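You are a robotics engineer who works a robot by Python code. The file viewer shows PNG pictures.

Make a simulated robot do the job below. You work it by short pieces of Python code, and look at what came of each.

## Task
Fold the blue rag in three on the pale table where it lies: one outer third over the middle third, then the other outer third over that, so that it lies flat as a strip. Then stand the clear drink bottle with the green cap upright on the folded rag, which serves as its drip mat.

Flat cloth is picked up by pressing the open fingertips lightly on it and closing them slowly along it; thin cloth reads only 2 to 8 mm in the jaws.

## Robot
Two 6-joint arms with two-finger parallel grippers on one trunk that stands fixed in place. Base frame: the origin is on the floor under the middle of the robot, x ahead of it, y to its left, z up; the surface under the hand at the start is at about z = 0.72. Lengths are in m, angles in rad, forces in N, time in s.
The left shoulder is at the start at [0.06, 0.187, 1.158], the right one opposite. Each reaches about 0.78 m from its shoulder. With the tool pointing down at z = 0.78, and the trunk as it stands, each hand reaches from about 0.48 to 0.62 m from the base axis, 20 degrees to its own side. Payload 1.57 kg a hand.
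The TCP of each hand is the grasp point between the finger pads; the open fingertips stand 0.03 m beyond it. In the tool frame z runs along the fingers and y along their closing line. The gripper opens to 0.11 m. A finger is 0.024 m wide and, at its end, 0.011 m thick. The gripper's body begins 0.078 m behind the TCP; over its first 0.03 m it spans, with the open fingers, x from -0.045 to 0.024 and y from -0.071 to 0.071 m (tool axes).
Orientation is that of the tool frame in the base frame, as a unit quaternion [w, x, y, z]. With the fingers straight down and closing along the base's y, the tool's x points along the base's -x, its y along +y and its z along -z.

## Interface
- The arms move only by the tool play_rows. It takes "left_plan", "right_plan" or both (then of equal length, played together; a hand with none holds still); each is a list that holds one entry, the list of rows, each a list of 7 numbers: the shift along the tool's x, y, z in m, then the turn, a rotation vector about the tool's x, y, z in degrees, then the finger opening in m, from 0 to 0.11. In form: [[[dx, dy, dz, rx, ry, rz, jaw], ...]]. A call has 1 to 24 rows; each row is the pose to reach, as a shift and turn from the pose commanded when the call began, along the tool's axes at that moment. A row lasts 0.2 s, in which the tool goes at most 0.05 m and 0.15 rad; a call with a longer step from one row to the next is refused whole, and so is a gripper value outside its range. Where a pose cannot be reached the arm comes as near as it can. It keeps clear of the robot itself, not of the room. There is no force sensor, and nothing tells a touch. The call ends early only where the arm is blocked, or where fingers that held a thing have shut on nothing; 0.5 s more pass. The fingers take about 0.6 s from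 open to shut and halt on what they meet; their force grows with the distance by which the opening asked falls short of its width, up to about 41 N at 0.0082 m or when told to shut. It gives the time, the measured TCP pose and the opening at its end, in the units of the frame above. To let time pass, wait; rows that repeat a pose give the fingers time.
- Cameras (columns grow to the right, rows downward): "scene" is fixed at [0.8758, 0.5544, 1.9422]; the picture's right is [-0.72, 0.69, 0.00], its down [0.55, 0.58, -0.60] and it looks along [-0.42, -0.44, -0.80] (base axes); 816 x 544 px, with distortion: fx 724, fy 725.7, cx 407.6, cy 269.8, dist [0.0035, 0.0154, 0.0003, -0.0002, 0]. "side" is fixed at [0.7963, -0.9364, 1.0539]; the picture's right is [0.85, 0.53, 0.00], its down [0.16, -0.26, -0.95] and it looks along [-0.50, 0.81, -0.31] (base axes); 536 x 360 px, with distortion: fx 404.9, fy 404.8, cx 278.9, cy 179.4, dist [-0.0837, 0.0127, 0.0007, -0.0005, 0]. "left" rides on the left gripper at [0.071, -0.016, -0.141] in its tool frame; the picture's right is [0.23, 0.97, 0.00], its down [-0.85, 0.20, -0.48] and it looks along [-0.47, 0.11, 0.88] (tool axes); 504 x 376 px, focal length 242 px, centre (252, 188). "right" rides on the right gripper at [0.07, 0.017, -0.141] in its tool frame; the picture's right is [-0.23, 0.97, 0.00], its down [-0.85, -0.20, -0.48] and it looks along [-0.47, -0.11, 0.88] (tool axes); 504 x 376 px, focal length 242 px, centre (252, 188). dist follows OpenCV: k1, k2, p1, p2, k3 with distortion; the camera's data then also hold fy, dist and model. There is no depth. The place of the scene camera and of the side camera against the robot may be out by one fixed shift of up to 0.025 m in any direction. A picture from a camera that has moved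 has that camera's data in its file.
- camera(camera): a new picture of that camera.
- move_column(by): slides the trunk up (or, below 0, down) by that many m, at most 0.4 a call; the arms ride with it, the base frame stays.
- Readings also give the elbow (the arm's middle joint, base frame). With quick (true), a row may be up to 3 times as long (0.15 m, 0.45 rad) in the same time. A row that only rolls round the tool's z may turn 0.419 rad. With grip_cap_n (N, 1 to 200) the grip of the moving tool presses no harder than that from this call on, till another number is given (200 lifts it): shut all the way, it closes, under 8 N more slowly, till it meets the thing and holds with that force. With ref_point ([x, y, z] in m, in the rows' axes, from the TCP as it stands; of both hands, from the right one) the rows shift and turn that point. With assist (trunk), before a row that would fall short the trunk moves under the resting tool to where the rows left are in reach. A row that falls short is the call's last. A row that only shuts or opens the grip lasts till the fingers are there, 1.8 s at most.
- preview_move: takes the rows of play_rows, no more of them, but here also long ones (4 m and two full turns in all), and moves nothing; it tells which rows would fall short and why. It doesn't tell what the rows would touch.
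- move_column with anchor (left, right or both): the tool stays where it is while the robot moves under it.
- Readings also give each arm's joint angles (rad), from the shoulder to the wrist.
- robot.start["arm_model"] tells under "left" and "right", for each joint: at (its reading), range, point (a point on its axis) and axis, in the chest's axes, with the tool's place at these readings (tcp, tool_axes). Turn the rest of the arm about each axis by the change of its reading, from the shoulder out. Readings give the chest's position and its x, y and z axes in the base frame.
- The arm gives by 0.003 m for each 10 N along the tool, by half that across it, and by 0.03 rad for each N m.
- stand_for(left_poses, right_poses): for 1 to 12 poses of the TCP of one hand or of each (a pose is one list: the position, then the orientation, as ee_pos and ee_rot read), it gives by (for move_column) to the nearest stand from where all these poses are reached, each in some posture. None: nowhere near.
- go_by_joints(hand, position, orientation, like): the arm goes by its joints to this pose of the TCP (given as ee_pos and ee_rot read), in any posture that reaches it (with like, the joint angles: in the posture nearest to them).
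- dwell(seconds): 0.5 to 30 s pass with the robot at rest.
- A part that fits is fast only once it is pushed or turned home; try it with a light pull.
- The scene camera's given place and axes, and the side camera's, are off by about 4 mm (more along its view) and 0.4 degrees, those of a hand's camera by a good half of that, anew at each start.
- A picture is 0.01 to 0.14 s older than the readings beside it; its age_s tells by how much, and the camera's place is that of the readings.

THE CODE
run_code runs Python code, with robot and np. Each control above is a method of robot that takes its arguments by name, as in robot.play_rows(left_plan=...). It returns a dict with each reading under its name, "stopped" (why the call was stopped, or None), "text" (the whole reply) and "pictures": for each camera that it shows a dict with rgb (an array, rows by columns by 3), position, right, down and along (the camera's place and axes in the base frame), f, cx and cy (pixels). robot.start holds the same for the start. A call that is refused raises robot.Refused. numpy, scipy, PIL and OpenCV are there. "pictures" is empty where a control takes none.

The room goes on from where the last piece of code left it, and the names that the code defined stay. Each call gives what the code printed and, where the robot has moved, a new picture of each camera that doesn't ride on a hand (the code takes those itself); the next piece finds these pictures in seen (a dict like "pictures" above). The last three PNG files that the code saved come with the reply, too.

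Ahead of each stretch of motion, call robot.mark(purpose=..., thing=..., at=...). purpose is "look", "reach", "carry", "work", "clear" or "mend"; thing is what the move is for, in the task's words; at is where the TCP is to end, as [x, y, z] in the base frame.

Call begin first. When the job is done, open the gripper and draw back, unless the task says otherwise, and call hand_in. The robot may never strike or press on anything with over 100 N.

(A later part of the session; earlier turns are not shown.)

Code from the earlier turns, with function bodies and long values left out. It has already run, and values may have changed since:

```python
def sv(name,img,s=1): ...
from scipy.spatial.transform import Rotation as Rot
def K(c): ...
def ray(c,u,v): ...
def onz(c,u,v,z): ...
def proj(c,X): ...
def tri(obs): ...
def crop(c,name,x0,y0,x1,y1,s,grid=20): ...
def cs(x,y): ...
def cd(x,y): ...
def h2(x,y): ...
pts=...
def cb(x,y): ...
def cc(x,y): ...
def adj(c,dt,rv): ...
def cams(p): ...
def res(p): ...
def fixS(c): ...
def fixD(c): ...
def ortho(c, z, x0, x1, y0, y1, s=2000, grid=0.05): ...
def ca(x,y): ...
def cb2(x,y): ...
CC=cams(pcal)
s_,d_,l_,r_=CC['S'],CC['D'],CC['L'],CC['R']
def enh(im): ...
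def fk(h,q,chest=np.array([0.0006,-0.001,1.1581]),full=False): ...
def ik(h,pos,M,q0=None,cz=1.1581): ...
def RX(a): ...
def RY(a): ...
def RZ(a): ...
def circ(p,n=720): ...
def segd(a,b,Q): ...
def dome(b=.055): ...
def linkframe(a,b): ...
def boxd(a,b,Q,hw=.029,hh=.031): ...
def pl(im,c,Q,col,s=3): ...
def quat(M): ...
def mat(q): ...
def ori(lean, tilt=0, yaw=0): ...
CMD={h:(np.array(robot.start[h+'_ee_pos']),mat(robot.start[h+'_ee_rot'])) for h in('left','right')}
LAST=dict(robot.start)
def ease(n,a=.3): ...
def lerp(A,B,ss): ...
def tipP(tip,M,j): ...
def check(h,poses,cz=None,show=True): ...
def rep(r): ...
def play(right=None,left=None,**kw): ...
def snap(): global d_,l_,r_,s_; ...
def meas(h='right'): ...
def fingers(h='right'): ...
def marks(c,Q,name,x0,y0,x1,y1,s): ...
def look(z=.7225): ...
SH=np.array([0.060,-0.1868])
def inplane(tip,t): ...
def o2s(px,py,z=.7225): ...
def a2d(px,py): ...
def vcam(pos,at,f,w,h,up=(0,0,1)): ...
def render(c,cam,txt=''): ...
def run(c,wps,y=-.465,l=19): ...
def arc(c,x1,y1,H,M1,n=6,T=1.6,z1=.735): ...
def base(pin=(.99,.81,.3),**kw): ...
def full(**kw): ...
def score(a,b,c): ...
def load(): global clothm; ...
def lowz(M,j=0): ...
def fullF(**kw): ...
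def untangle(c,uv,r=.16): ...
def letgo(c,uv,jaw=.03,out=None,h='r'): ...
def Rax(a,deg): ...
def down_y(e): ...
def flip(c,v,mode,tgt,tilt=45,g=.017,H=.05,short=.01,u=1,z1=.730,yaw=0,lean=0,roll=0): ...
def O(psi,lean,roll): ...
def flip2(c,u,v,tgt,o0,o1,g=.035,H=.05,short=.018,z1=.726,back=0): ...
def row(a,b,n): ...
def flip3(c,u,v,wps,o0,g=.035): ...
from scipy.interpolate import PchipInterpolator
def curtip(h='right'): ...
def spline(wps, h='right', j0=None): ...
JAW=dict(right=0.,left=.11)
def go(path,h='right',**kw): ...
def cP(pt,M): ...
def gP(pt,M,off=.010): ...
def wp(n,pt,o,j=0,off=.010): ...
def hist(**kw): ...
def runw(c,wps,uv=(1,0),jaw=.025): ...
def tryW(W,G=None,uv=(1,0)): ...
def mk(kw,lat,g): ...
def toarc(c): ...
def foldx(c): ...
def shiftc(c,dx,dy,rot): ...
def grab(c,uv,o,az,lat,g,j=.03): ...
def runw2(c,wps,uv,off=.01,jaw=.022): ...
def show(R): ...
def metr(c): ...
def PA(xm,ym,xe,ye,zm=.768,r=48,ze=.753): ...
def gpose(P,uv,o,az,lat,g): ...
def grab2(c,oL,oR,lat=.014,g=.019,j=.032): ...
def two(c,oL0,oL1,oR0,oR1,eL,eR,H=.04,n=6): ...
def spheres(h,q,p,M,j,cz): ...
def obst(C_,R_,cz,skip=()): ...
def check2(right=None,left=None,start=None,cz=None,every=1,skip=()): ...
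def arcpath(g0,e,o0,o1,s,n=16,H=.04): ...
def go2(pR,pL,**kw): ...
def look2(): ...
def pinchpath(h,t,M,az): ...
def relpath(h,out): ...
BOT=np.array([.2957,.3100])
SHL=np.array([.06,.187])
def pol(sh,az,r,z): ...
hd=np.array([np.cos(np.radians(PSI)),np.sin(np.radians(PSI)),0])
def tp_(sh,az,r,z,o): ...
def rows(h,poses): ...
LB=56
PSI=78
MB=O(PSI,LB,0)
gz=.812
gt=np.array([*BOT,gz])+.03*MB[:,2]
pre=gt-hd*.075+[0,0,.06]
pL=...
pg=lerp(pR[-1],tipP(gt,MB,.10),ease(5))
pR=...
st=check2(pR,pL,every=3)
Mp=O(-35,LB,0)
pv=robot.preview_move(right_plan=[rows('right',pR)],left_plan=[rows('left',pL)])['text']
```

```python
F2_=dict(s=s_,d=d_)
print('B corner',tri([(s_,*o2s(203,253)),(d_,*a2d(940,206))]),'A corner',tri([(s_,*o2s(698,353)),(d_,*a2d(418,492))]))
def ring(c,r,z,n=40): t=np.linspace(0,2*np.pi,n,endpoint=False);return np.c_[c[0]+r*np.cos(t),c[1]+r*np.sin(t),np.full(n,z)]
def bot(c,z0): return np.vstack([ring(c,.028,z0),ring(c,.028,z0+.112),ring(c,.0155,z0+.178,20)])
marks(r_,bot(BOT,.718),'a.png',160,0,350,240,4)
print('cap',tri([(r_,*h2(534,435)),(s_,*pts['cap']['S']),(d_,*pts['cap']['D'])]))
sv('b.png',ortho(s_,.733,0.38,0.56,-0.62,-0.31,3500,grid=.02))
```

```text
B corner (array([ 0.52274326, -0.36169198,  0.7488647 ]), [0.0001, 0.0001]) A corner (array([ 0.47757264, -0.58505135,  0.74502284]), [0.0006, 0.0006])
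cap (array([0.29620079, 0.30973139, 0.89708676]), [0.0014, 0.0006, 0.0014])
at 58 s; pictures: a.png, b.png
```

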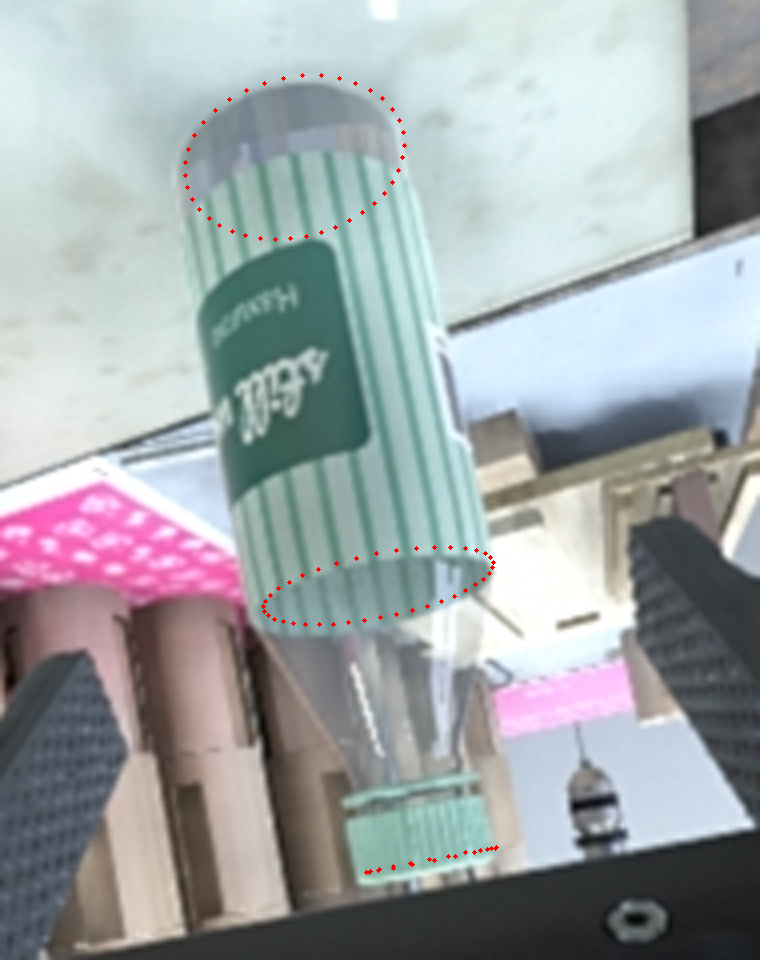

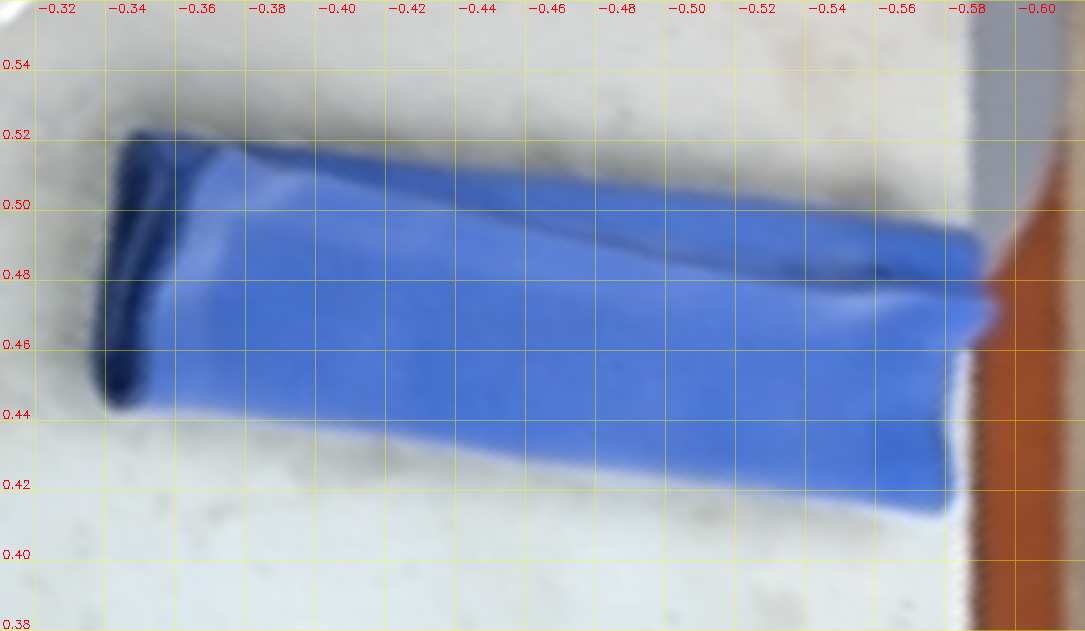

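```python
gt2=gt+[-.0008,-.002,0]
pg=lerp((*CMD['right'],.10),tipP(gt2,MB,.09),ease(6))
pg+=[(pg[-1][0],MB,.074),(pg[-1][0],MB,0.)]
robot.mark(purpose='reach',thing='clear drink bottle with the green cap',at=pg[-1][0].round(3).tolist())
go(pg,grip_cap_n=20);snap()
sv('r.png',r_['rgb'],2);crop(s_,'a.png',460,300,620,460,6)
GR=meas()
```

```text
t 61.4 stopped None chest [-0.0, 0.0003, 1.0274]
left [0.1172, 0.451, 0.998] err [ 1.1 -0.1 -2. ] rot [-0.36 -0.02 -0.29] jaw 0.11 [1.356, -0.024, 0.0, 2.012, 0.0, 1.157, -0.611]
right [0.2951, 0.3082, 0.8103] err [ 0.2  0.2 -1.7] rot [-0.44 -0.06  0.09] jaw 0.0584 [-0.995, 0.908, 0.0, 1.92, -0.485, -0.684, 0.173]
at 61 s; pictures: scene, side, r.png, a.png
```

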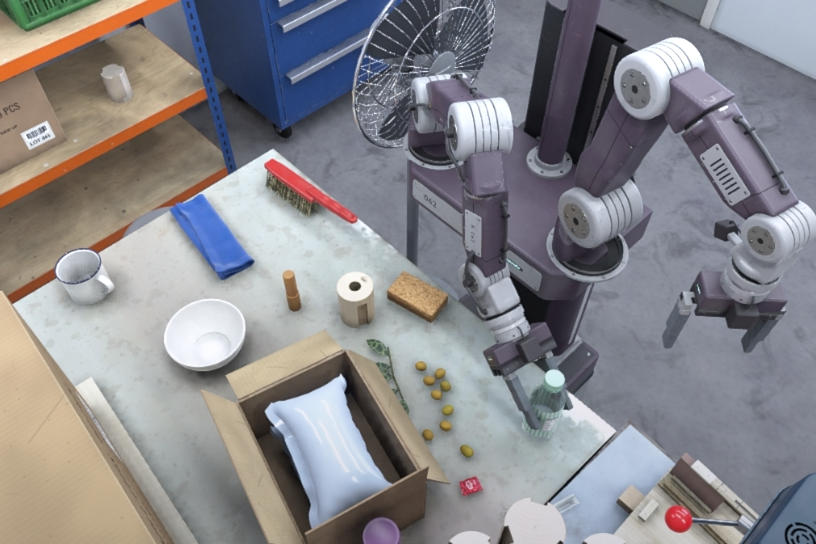

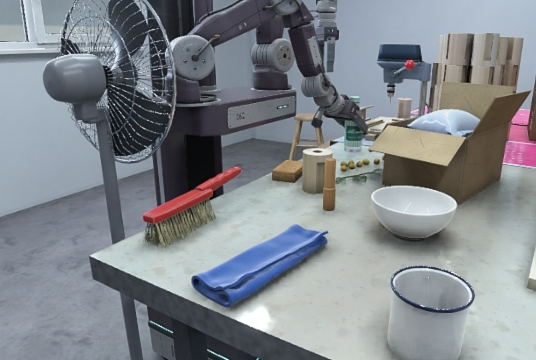

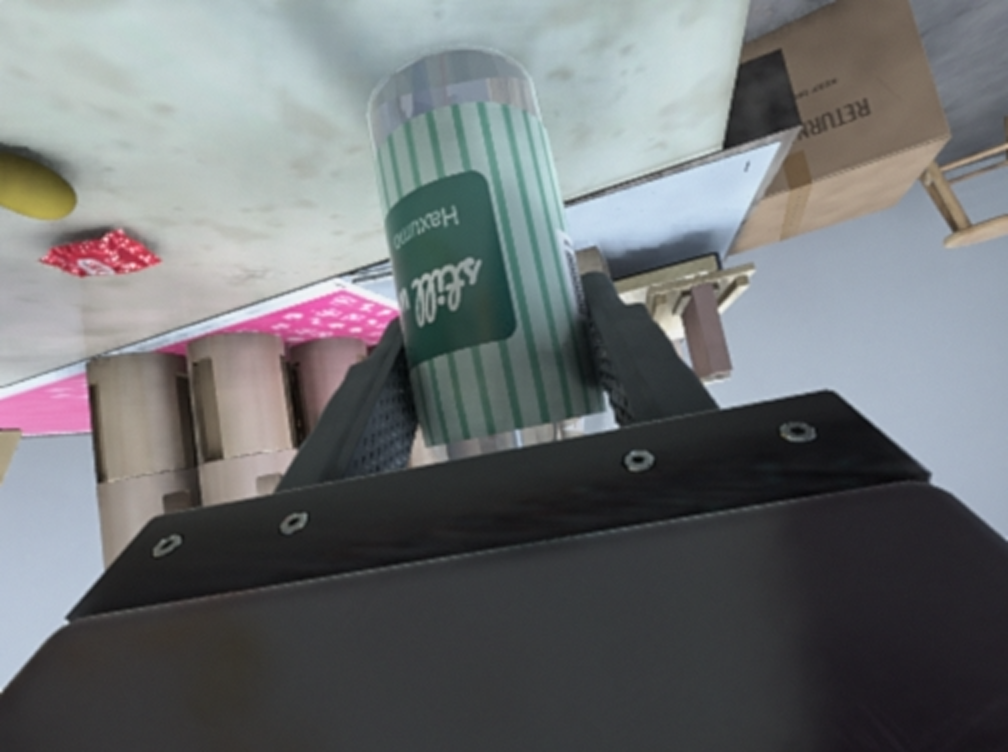

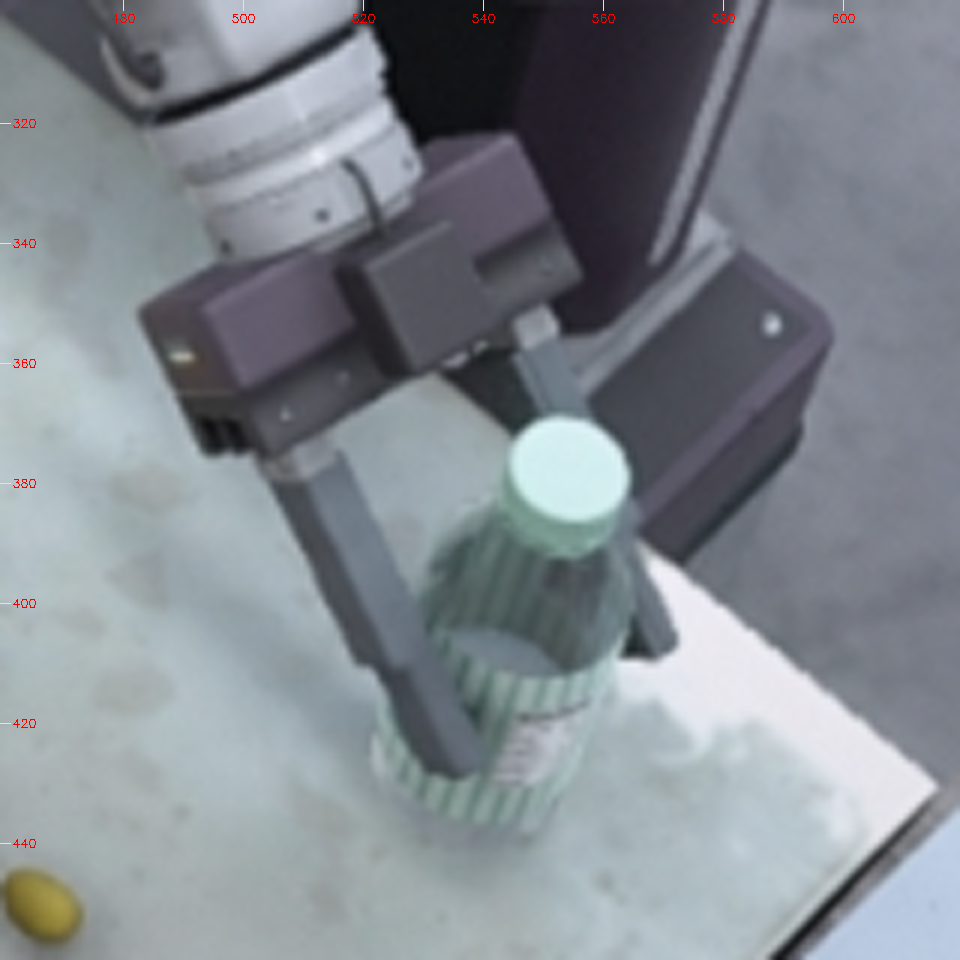

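```python
from scipy.interpolate import CubicSpline
Wp=np.array([CMD['right'][0],[.302,.292,.862],[.337,.225,.925],[.42,.06,.985],[.492,-.17,.988],[.49,-.36,.955],[.471,-.445,.905],[.4665,-.459,.868]])
sl=np.r_[0,np.cumsum(np.linalg.norm(np.diff(Wp,axis=0),axis=1))];cs_=CubicSpline(sl,Wp,bc_type='natural');ps=PchipInterpolator(sl,[78,75,65,39,4,-22,-32,-35])
pc=[(cs_(s*sl[-1]),O(float(ps(s*sl[-1])),LB,0),0.) for s in ease(24,.17)]
check2(pc,None,every=2,skip=('bottle',))
print([obst(np.array([p+[0,0,-.075]]),np.array([.035]),1.027,('bottle','chest')) for p,M,j in pc[::2]])
pv=robot.preview_move(right_plan=[rows('right',pc)])['text'];print(pv)
if 'every row' in pv:
    robot.mark(purpose='carry',thing='clear drink bottle with the green cap, onto the folded rag',at=[.4665,-.459,.825])
    go(pc);look();crop(d_,'a.png',170,80,370,320,4)
```

```text
r [0.301 0.331 0.801] [-0.99  0.89  1.93 -0.49 -0.68  0.18]  chest 0.060 fan 0.067 arms 0.084
r [0.308 0.317 0.844] [-0.98  0.74  2.02 -0.48 -0.62  0.21]  chest 0.063 fan 0.062 arms 0.088
r [0.341 0.259 0.901] [-0.89  0.49  2.19 -0.44 -0.54  0.23]  chest 0.082 fan 0.054 arms 0.095
r [0.385 0.181 0.94 ] [-0.75  0.28  2.33 -0.41 -0.47  0.25]  box 0.094 fan 0.048 arms 0.129
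r [0.429 0.098 0.964] [-0.58  0.14  2.41 -0.35 -0.4   0.23]  box 0.087 fan 0.047 arms 0.180
r [0.468 0.009 0.975] [-0.38  0.07  2.44 -0.3  -0.36  0.22]  box 0.088 fan 0.048 arms 0.225
r [ 0.499 -0.085  0.976] [-0.18  0.06  2.45 -0.22 -0.35  0.16]  box 0.089 fan 0.052 arms 0.225
r [ 0.519 -0.181  0.97 ] [ 0.01  0.1   2.43 -0.13 -0.37  0.09]  box 0.128 fan 0.058 arms 0.225
r [ 0.523 -0.276  0.959] [ 0.19  0.17  2.4  -0.02 -0.4   0.01]  peg 0.145 fan 0.062 arms 0.225
r [ 0.512 -0.373  0.937] [ 0.39  0.28  2.35  0.   -0.47 -0.  ]  peg 0.164 fan 0.054 arms 0.225
r [ 0.494 -0.452  0.897] [ 0.55  0.46  2.29 -0.01 -0.59  0.01]  handle 0.132 fan 0.043 arms 0.225
r [ 0.488 -0.472  0.857] [ 0.57  0.61  2.27  0.04 -0.72 -0.01]  handle 0.098 fan 0.038 arms 0.225
r [ 0.487 -0.473  0.851] [ 0.57  0.63  2.27  0.05 -0.73 -0.01]  handle 0.094 fan 0.038 arms 0.225
max step [0.049 0.119]
['logs 0.127', 'logs 0.129', 'box 0.104', 'box 0.064', 'box 0.030', 'box 0.009', 'box 0.009', 'peg 0.057', 'peg 0.068', 'bowl 0.116', 'bowl 0.159', 'brush 0.148']
every row is in reach
t 66.8 stopped None chest [0.0014, 0.0001, 1.027]
left [0.1185, 0.4509, 0.9993] err [ 2.4 -0.2 -0.7] rot [-0.3   0.13 -0.29] jaw 0.11 [1.358, -0.023, 0.0, 2.011, 0.0, 1.157, -0.611]
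right [0.4661, -0.4576, 0.8683] err [-0.4  1.4  0.3] rot [-0.31 -0.1   0.04] jaw 0.0583 [0.569, 0.625, 0.0, 2.278, 0.056, -0.742, -0.021]
at 67 s; pictures: scene, side, r.png, b.png, a.png
```

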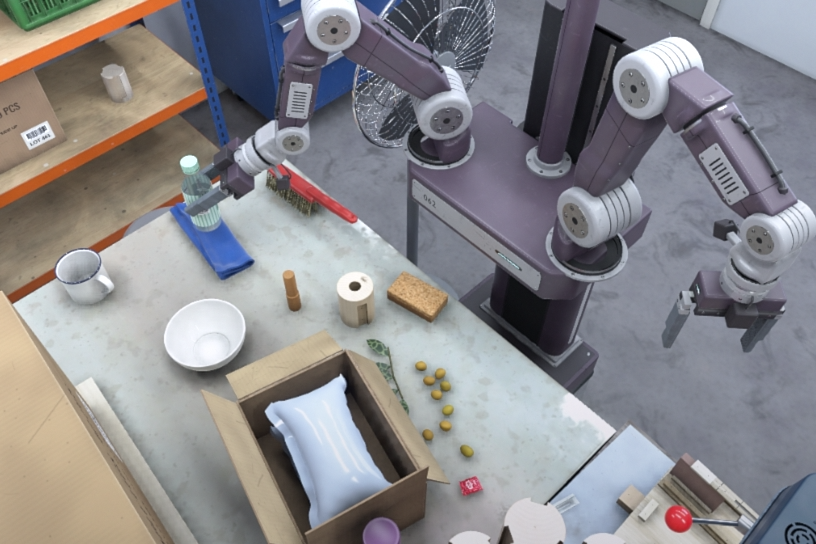

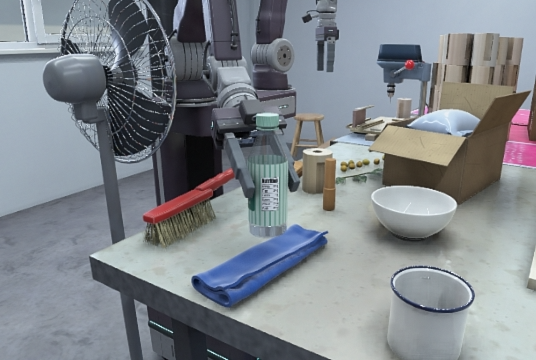

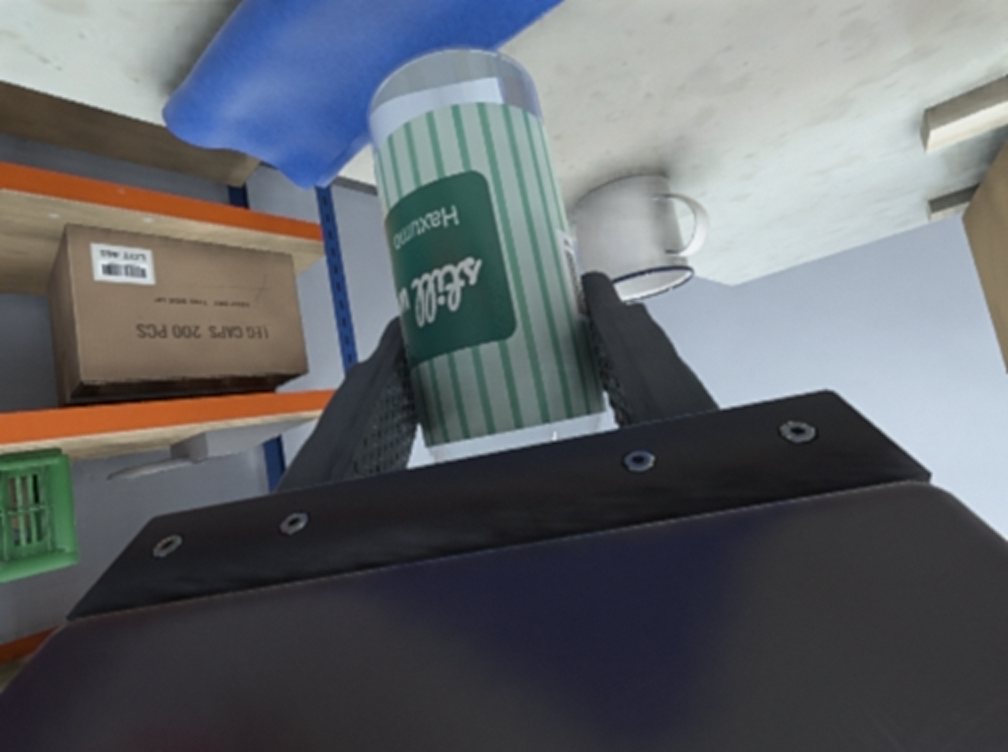

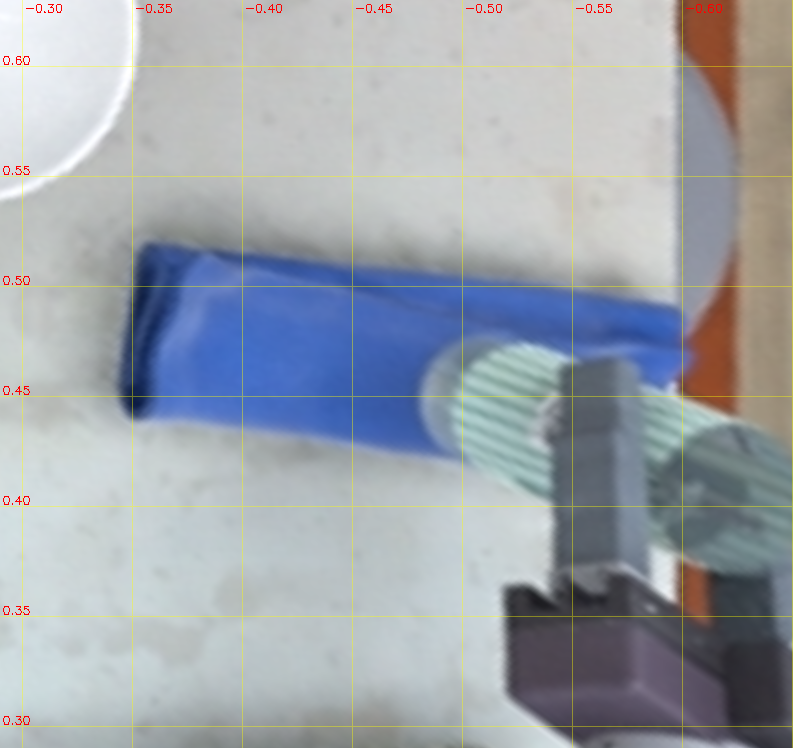

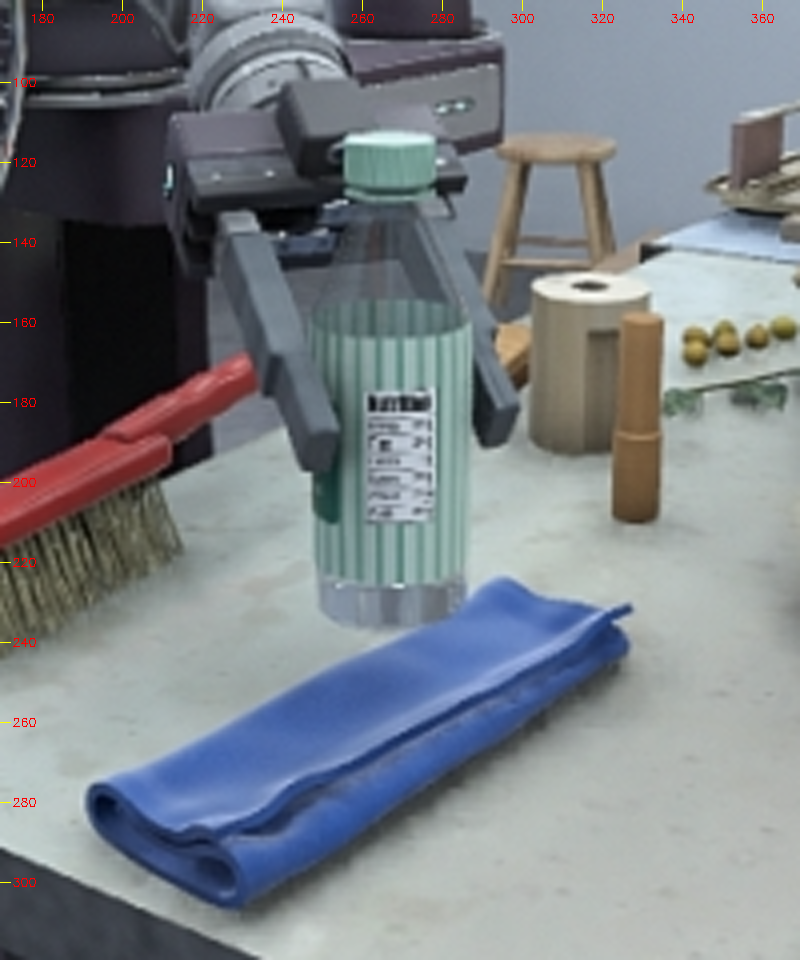

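```python
p0,M=CMD['right'];p1=np.array([.4678,-.4608,.8232])
pd=[(p0+(p1-p0)*np.array([min(1,2*s),min(1,2*s),s]),M,0.) for s in(.14,.38,.58,.72,.83,.91,.965,1)]
go(pd);look();crop(d_,'a.png',170,100,370,330,4)
```

```text
t 68.7 stopped None chest [0.0015, 0.0002, 1.027]
left [0.1185, 0.451, 0.9992] err [ 2.4 -0.1 -0.8] rot [-0.3   0.13 -0.29] jaw 0.11 [1.358, -0.023, 0.0, 2.011, 0.0, 1.157, -0.611]
right [0.4684, -0.4613, 0.8239] err [ 0.6 -0.5  0.7] rot [-0.38 -0.18 -0.09] jaw 0.0583 [0.572, 0.792, 0.0, 2.231, 0.045, -0.864, -0.01]
at 69 s; pictures: scene, side, r.png, b.png, a.png
```

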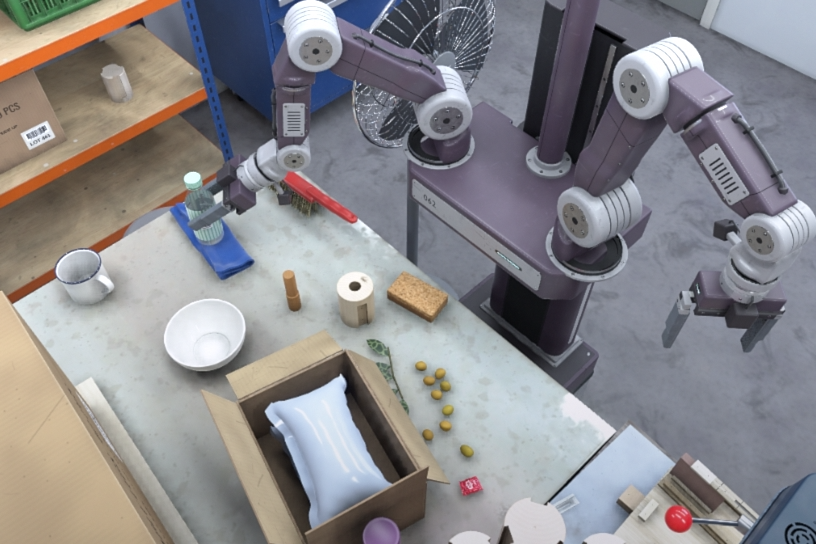

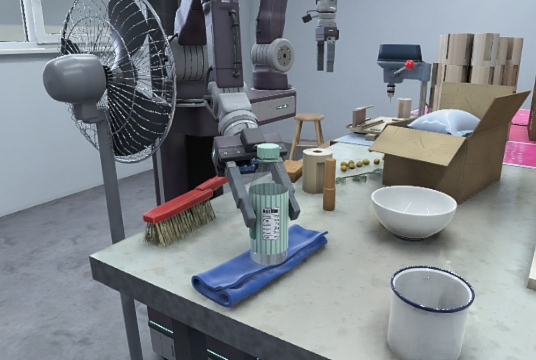

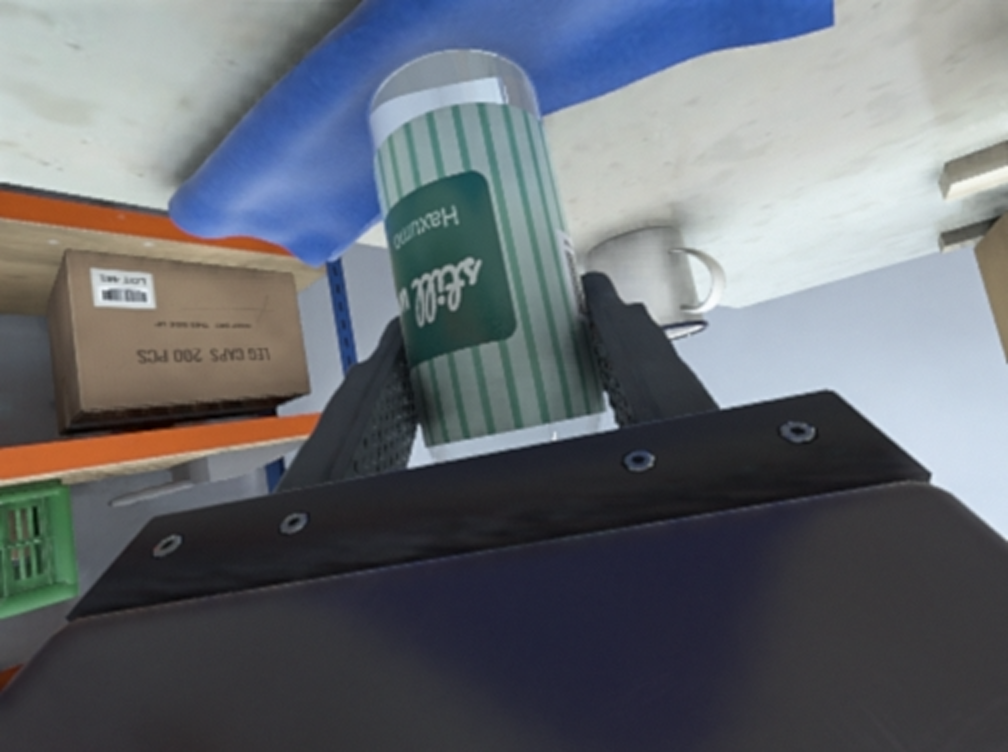

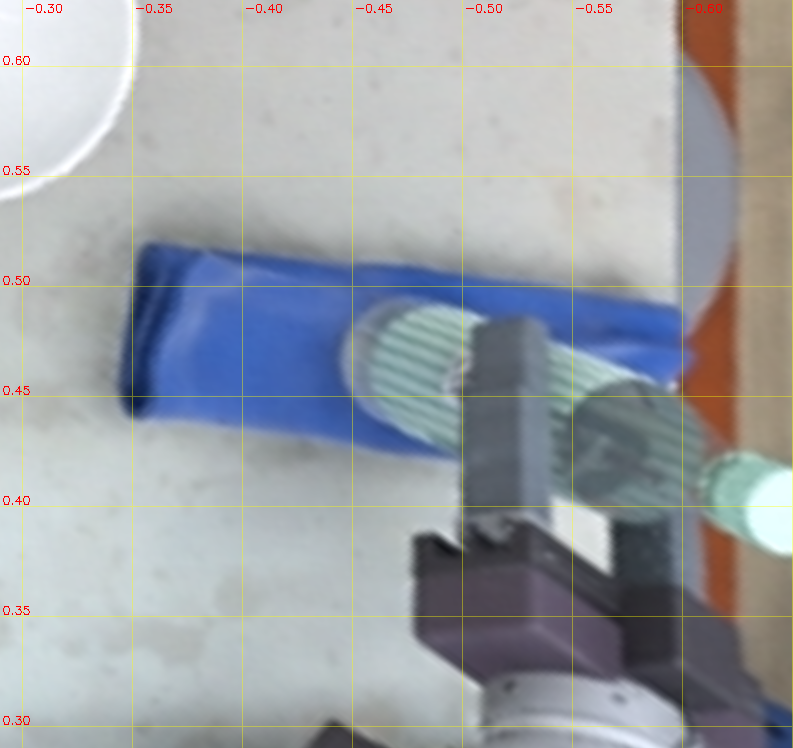

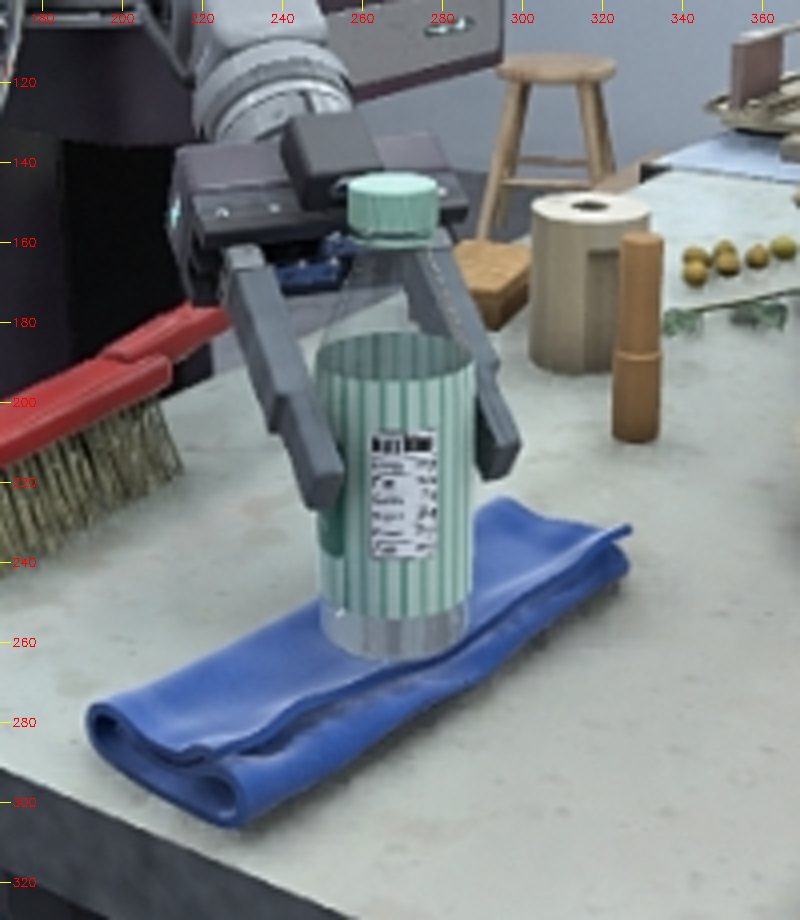

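```python
print(CMD['right'], JAW)
look()
```

```text
(array([ 0.4678, -0.4608,  0.8232]), array([[-4.58064010e-01,  5.73576436e-01,  6.79107822e-01],
       [ 3.20739873e-01,  8.19152044e-01, -4.75516416e-01],
       [-8.29037573e-01, -1.84083320e-16, -5.59192903e-01]])) {'right': 0.0, 'left': np.float64(0.11)}
at 69 s; pictures: r.png, a.png, b.png
```

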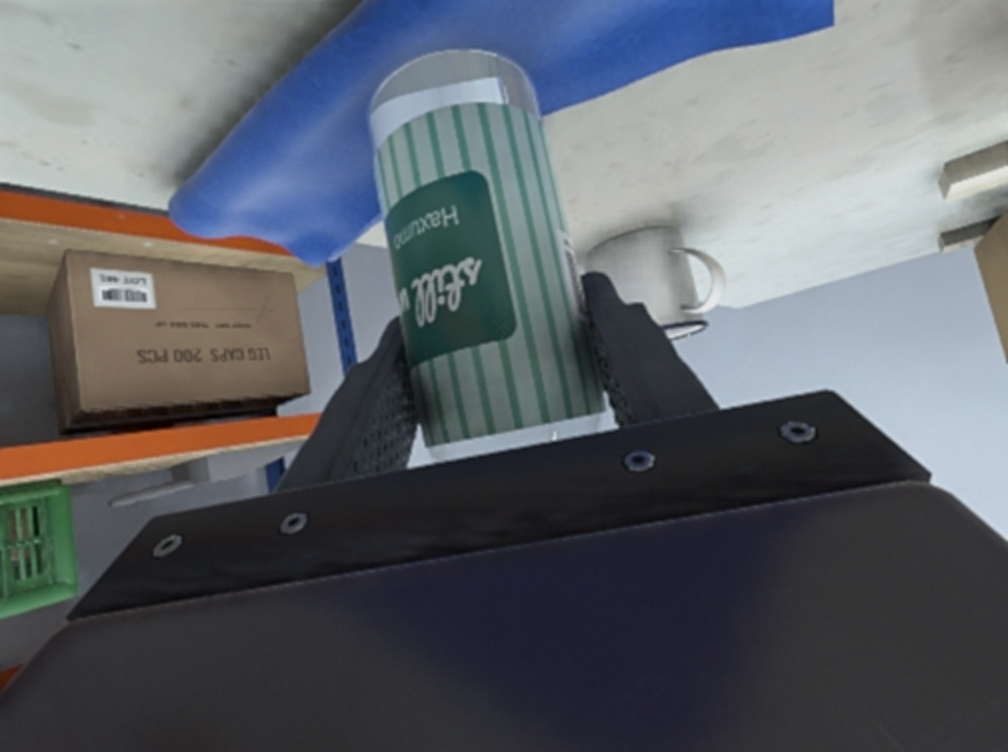

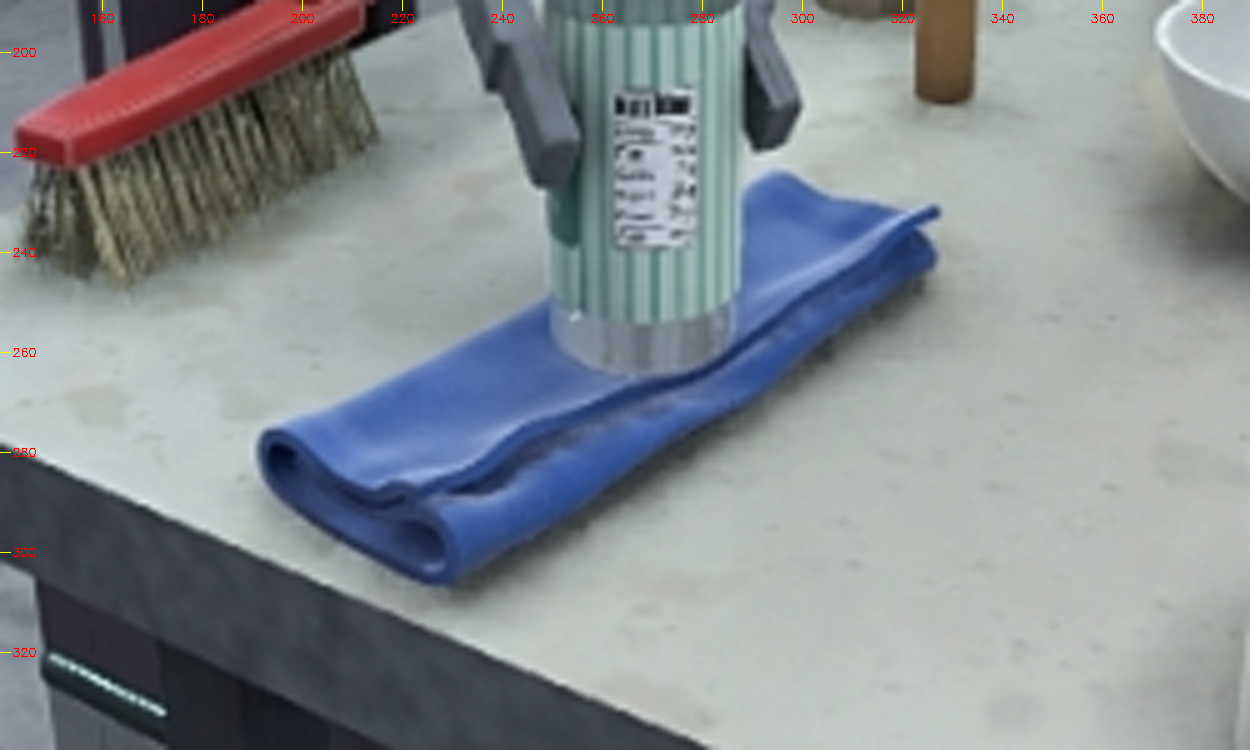

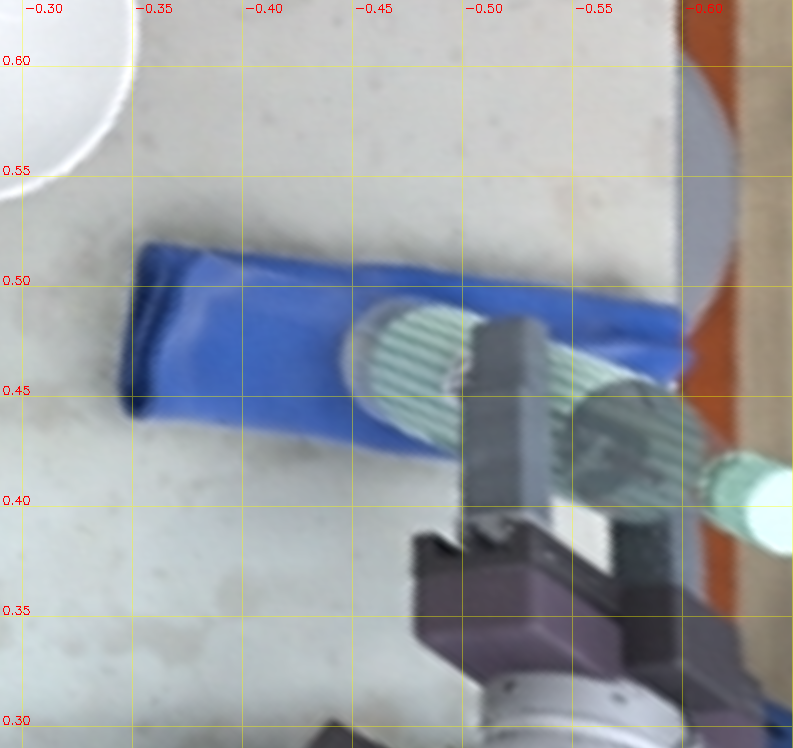

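```python
crop(d_,'a.png',170,100,370,330,4)
print({k:v for k,v in LAST.items() if k not in('pictures','text')})
P0,M0=CMD['right']
print(M0[:,2])
c=np.array([0.4684,-0.4613]);
pp=proj(s_,np.array([[*c,.73],[*c,.91]]));print(pp)
crop(s_,'b.png',int(pp[:,0].min()-70),int(pp[:,1].min()-40),int(pp[:,0].max()+70),int(pp[:,1].max()+60),6)
```

```text
{'stopped': None, 'clock': 68.7, 'left_ee_pos': [0.1185, 0.451, 0.9992], 'left_ee_rot': [-0.002, -0.364, 0.931, -0.002], 'left_opening': 0.11, 'left_joint angles': [1.358, -0.023, 0.0, 2.011, 0.0, 1.157, -0.611], 'left_elbow': [0.0656, 0.2114, 1.3147], 'right_ee_pos': [0.4684, -0.4613, 0.8239], 'right_ee_rot': [0.45, 0.265, 0.841, -0.144], 'right_opening': 0.0583, 'right_joint angles': [0.572, 0.792, 0.0, 2.231, 0.045, -0.864, -0.01], 'right_elbow': [0.2492, -0.3131, 1.2031], 'trunk travel left (down, up)': [-0.556, 0.434], 'chest position': [0.0015, 0.0002, 1.027], 'chest axes': [[1.0, 0.0, -0.0003], [0.0, 1.0, 0.0], [0.0003, 0.0, 1.0]], 'arm_model': {'left': {'at': [-0.62745, 0.71576, 0.0, 1.5872, 0.00035, 0.83828, 0.6271], 'range': [[-2.25147, 2.25147], [-0.31416, 2.70526], [0.0, 0.0], [0.03491, 2.56563], [-2.86234, 2.86234], [-0.95993, 2.00713], [-3.00197, 3.00197]], 'point': [[0.0589, 0.1887, -0.0998], [0.0588, 0.1888, 0.0002], [0.1043, 0.1559, 0.0649], [0.2308, 0.0643, 0.1942], [0.2973, 0.016, 0.1654], [0.4003, -0.0588, 0.0513], [0.4004, -0.0589, -0.0187]], 'axis': [[-0.001, 0.0013, 1.0], [0.587, 0.8096, -0.0004], [0.0, 0.0, 0.0], [0.587, 0.8096, -0.0004], [-0.6028, 0.4374, 0.6673], [0.5869, 0.8097, -0.0006], [-0.0011, 0.0016, 1.0]], 'slides': [False, False, False, False, False, False, False], 'tcp': [0.4006, -0.0591, -0.1917], 'tool_axes': [[-1.0, 0.0001, -0.0011], [0.0001, 1.0, -0.0016], [0.0011, -0.0016, -1.0]]}, 'right':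 {'at': [0.62151, 0.32446, 0.0, 1.95966, -0.00052, 0.85748, -0.62134], 'range': [[-2.25147, 2.25147], [-0.31416, 2.70526], [0.0, 0.0], [0.03491, 2.56563], [-2.86234, 2.86234], [-0.95993, 2.00713], [-3.00197, 3.00197]], 'point': [[0.0589, -0.186, -0.0994], [0.0588, -0.1859, 0.0006], [0.0809, -0.2017, 0.0819], [0.1583, -0.257, 0.261], [0.2255, -0.3052, 0.2337], [0.3307, -0.3806, 0.1221], [0.3308, -0.3807, 0.0521]], 'axis': [[0.001, -0.0013, -1.0], [0.5823, 0.813, -0.0004], [0.0, 0.0, 0.0], [0.5823, 0.813, -0.0004], [0.6155, -0.4412, -0.6531], [0.582, 0.8132, -0.0008], [0.0009, -0.0016, -1.0]], 'slides': [False, False, False, False, False, False, False], 'tcp': [0.3309, -0.381, -0.1209], 'tool_axes': [[-1.0, 0.0, -0.0009], [0.0, 1.0, -0.0016], [0.0009, -0.0016, -1.0]]}}, "right joints allow a turn about the tool's z of": [2.967, -2.967], "left joints allow a turn about the tool's z of": [2.269, -3.491]}
[ 0.67910782 -0.47551642 -0.5591929 ]
[[211.75864893 236.12453172]
 [192.39254962 177.11142096]]
at 69 s; pictures: a.png, b.png
```

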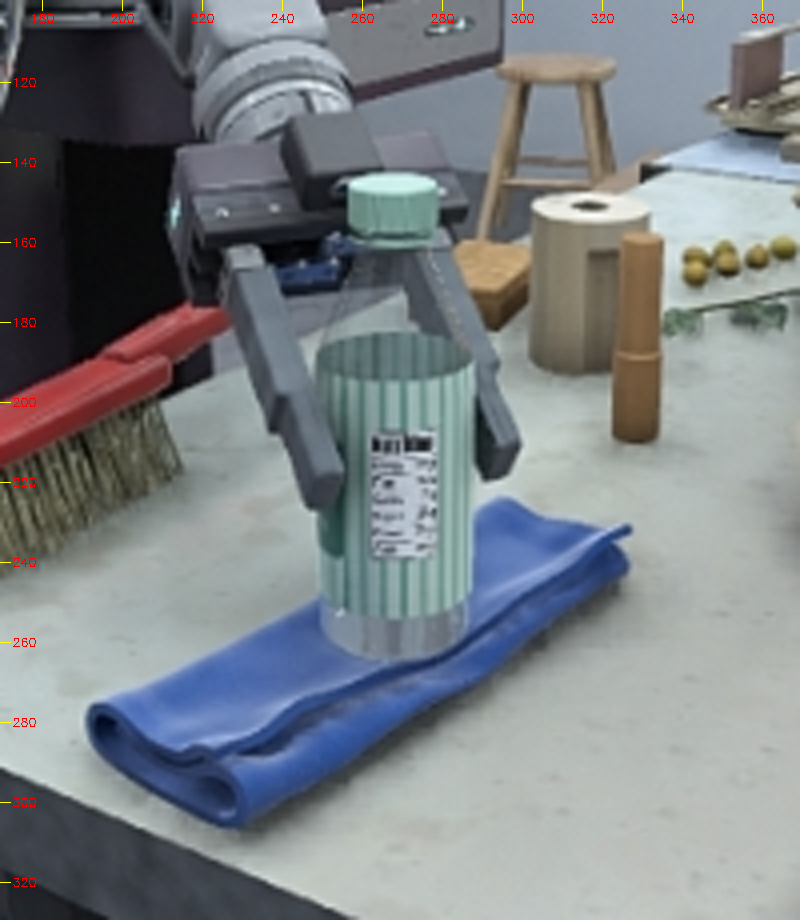

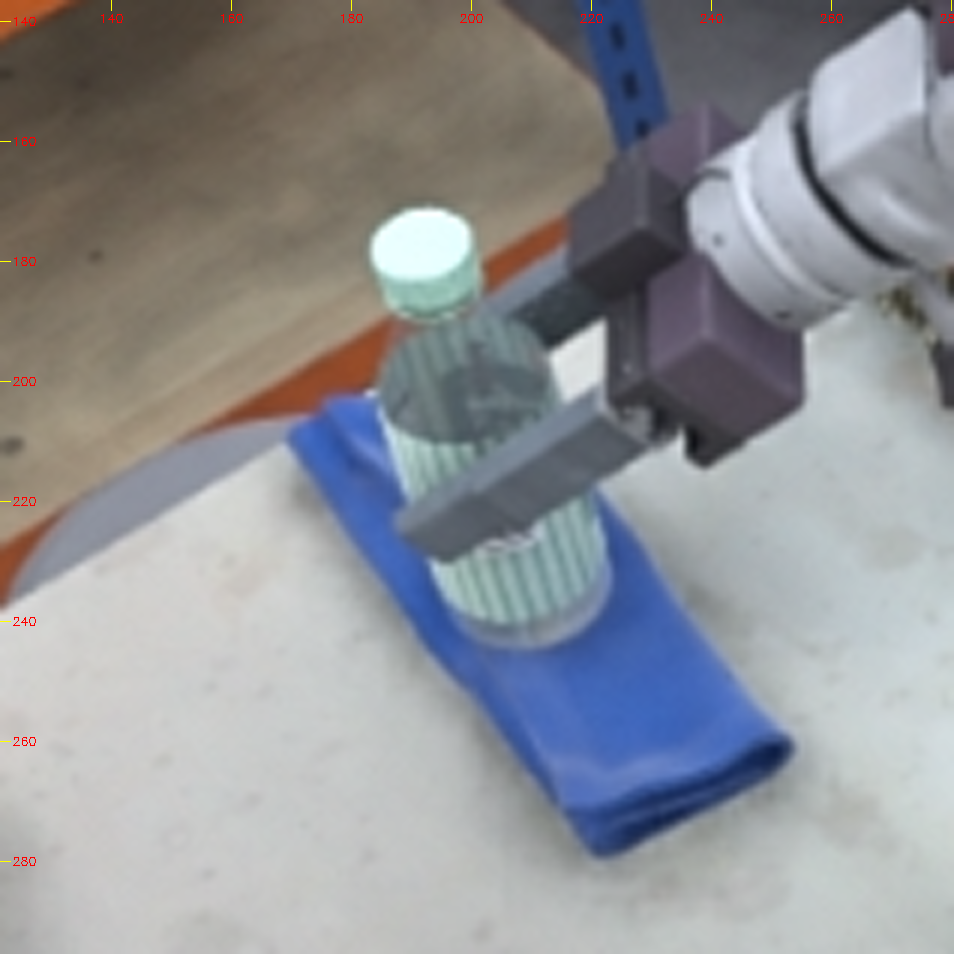

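```python
P1=P0+np.array([0,0,-.0015])
robot.mark(purpose='carry',thing='clear drink bottle with the green cap',at=[float(v) for v in P1])
r=go([(P1,M0,0.),(P1,M0,.058),(P1,M0,.0615),(P1,M0,.065),(P1,M0,.0685)])
snap();crop(d_,'a.png',170,100,370,330,4);crop(s_,'b.png',122,137,281,296,6);sv('r.png',r_['rgb'],2)
```

```text
t 70.8 stopped None chest [0.0014, 0.0001, 1.027]
left [0.1184, 0.4509, 0.9993] err [ 2.3 -0.2 -0.7] rot [-0.3   0.13 -0.29] jaw 0.11 [1.358, -0.023, 0.0, 2.011, 0.0, 1.157, -0.611]
right [0.4684, -0.4603, 0.8205] err [ 0.6  0.5 -1.2] rot [ 0.06  0.05 -0.05] jaw 0.0689 [0.574, 0.798, 0.0, 2.229, 0.042, -0.86, -0.005]
at 71 s; pictures: scene, side, a.png, b.png, r.png
```

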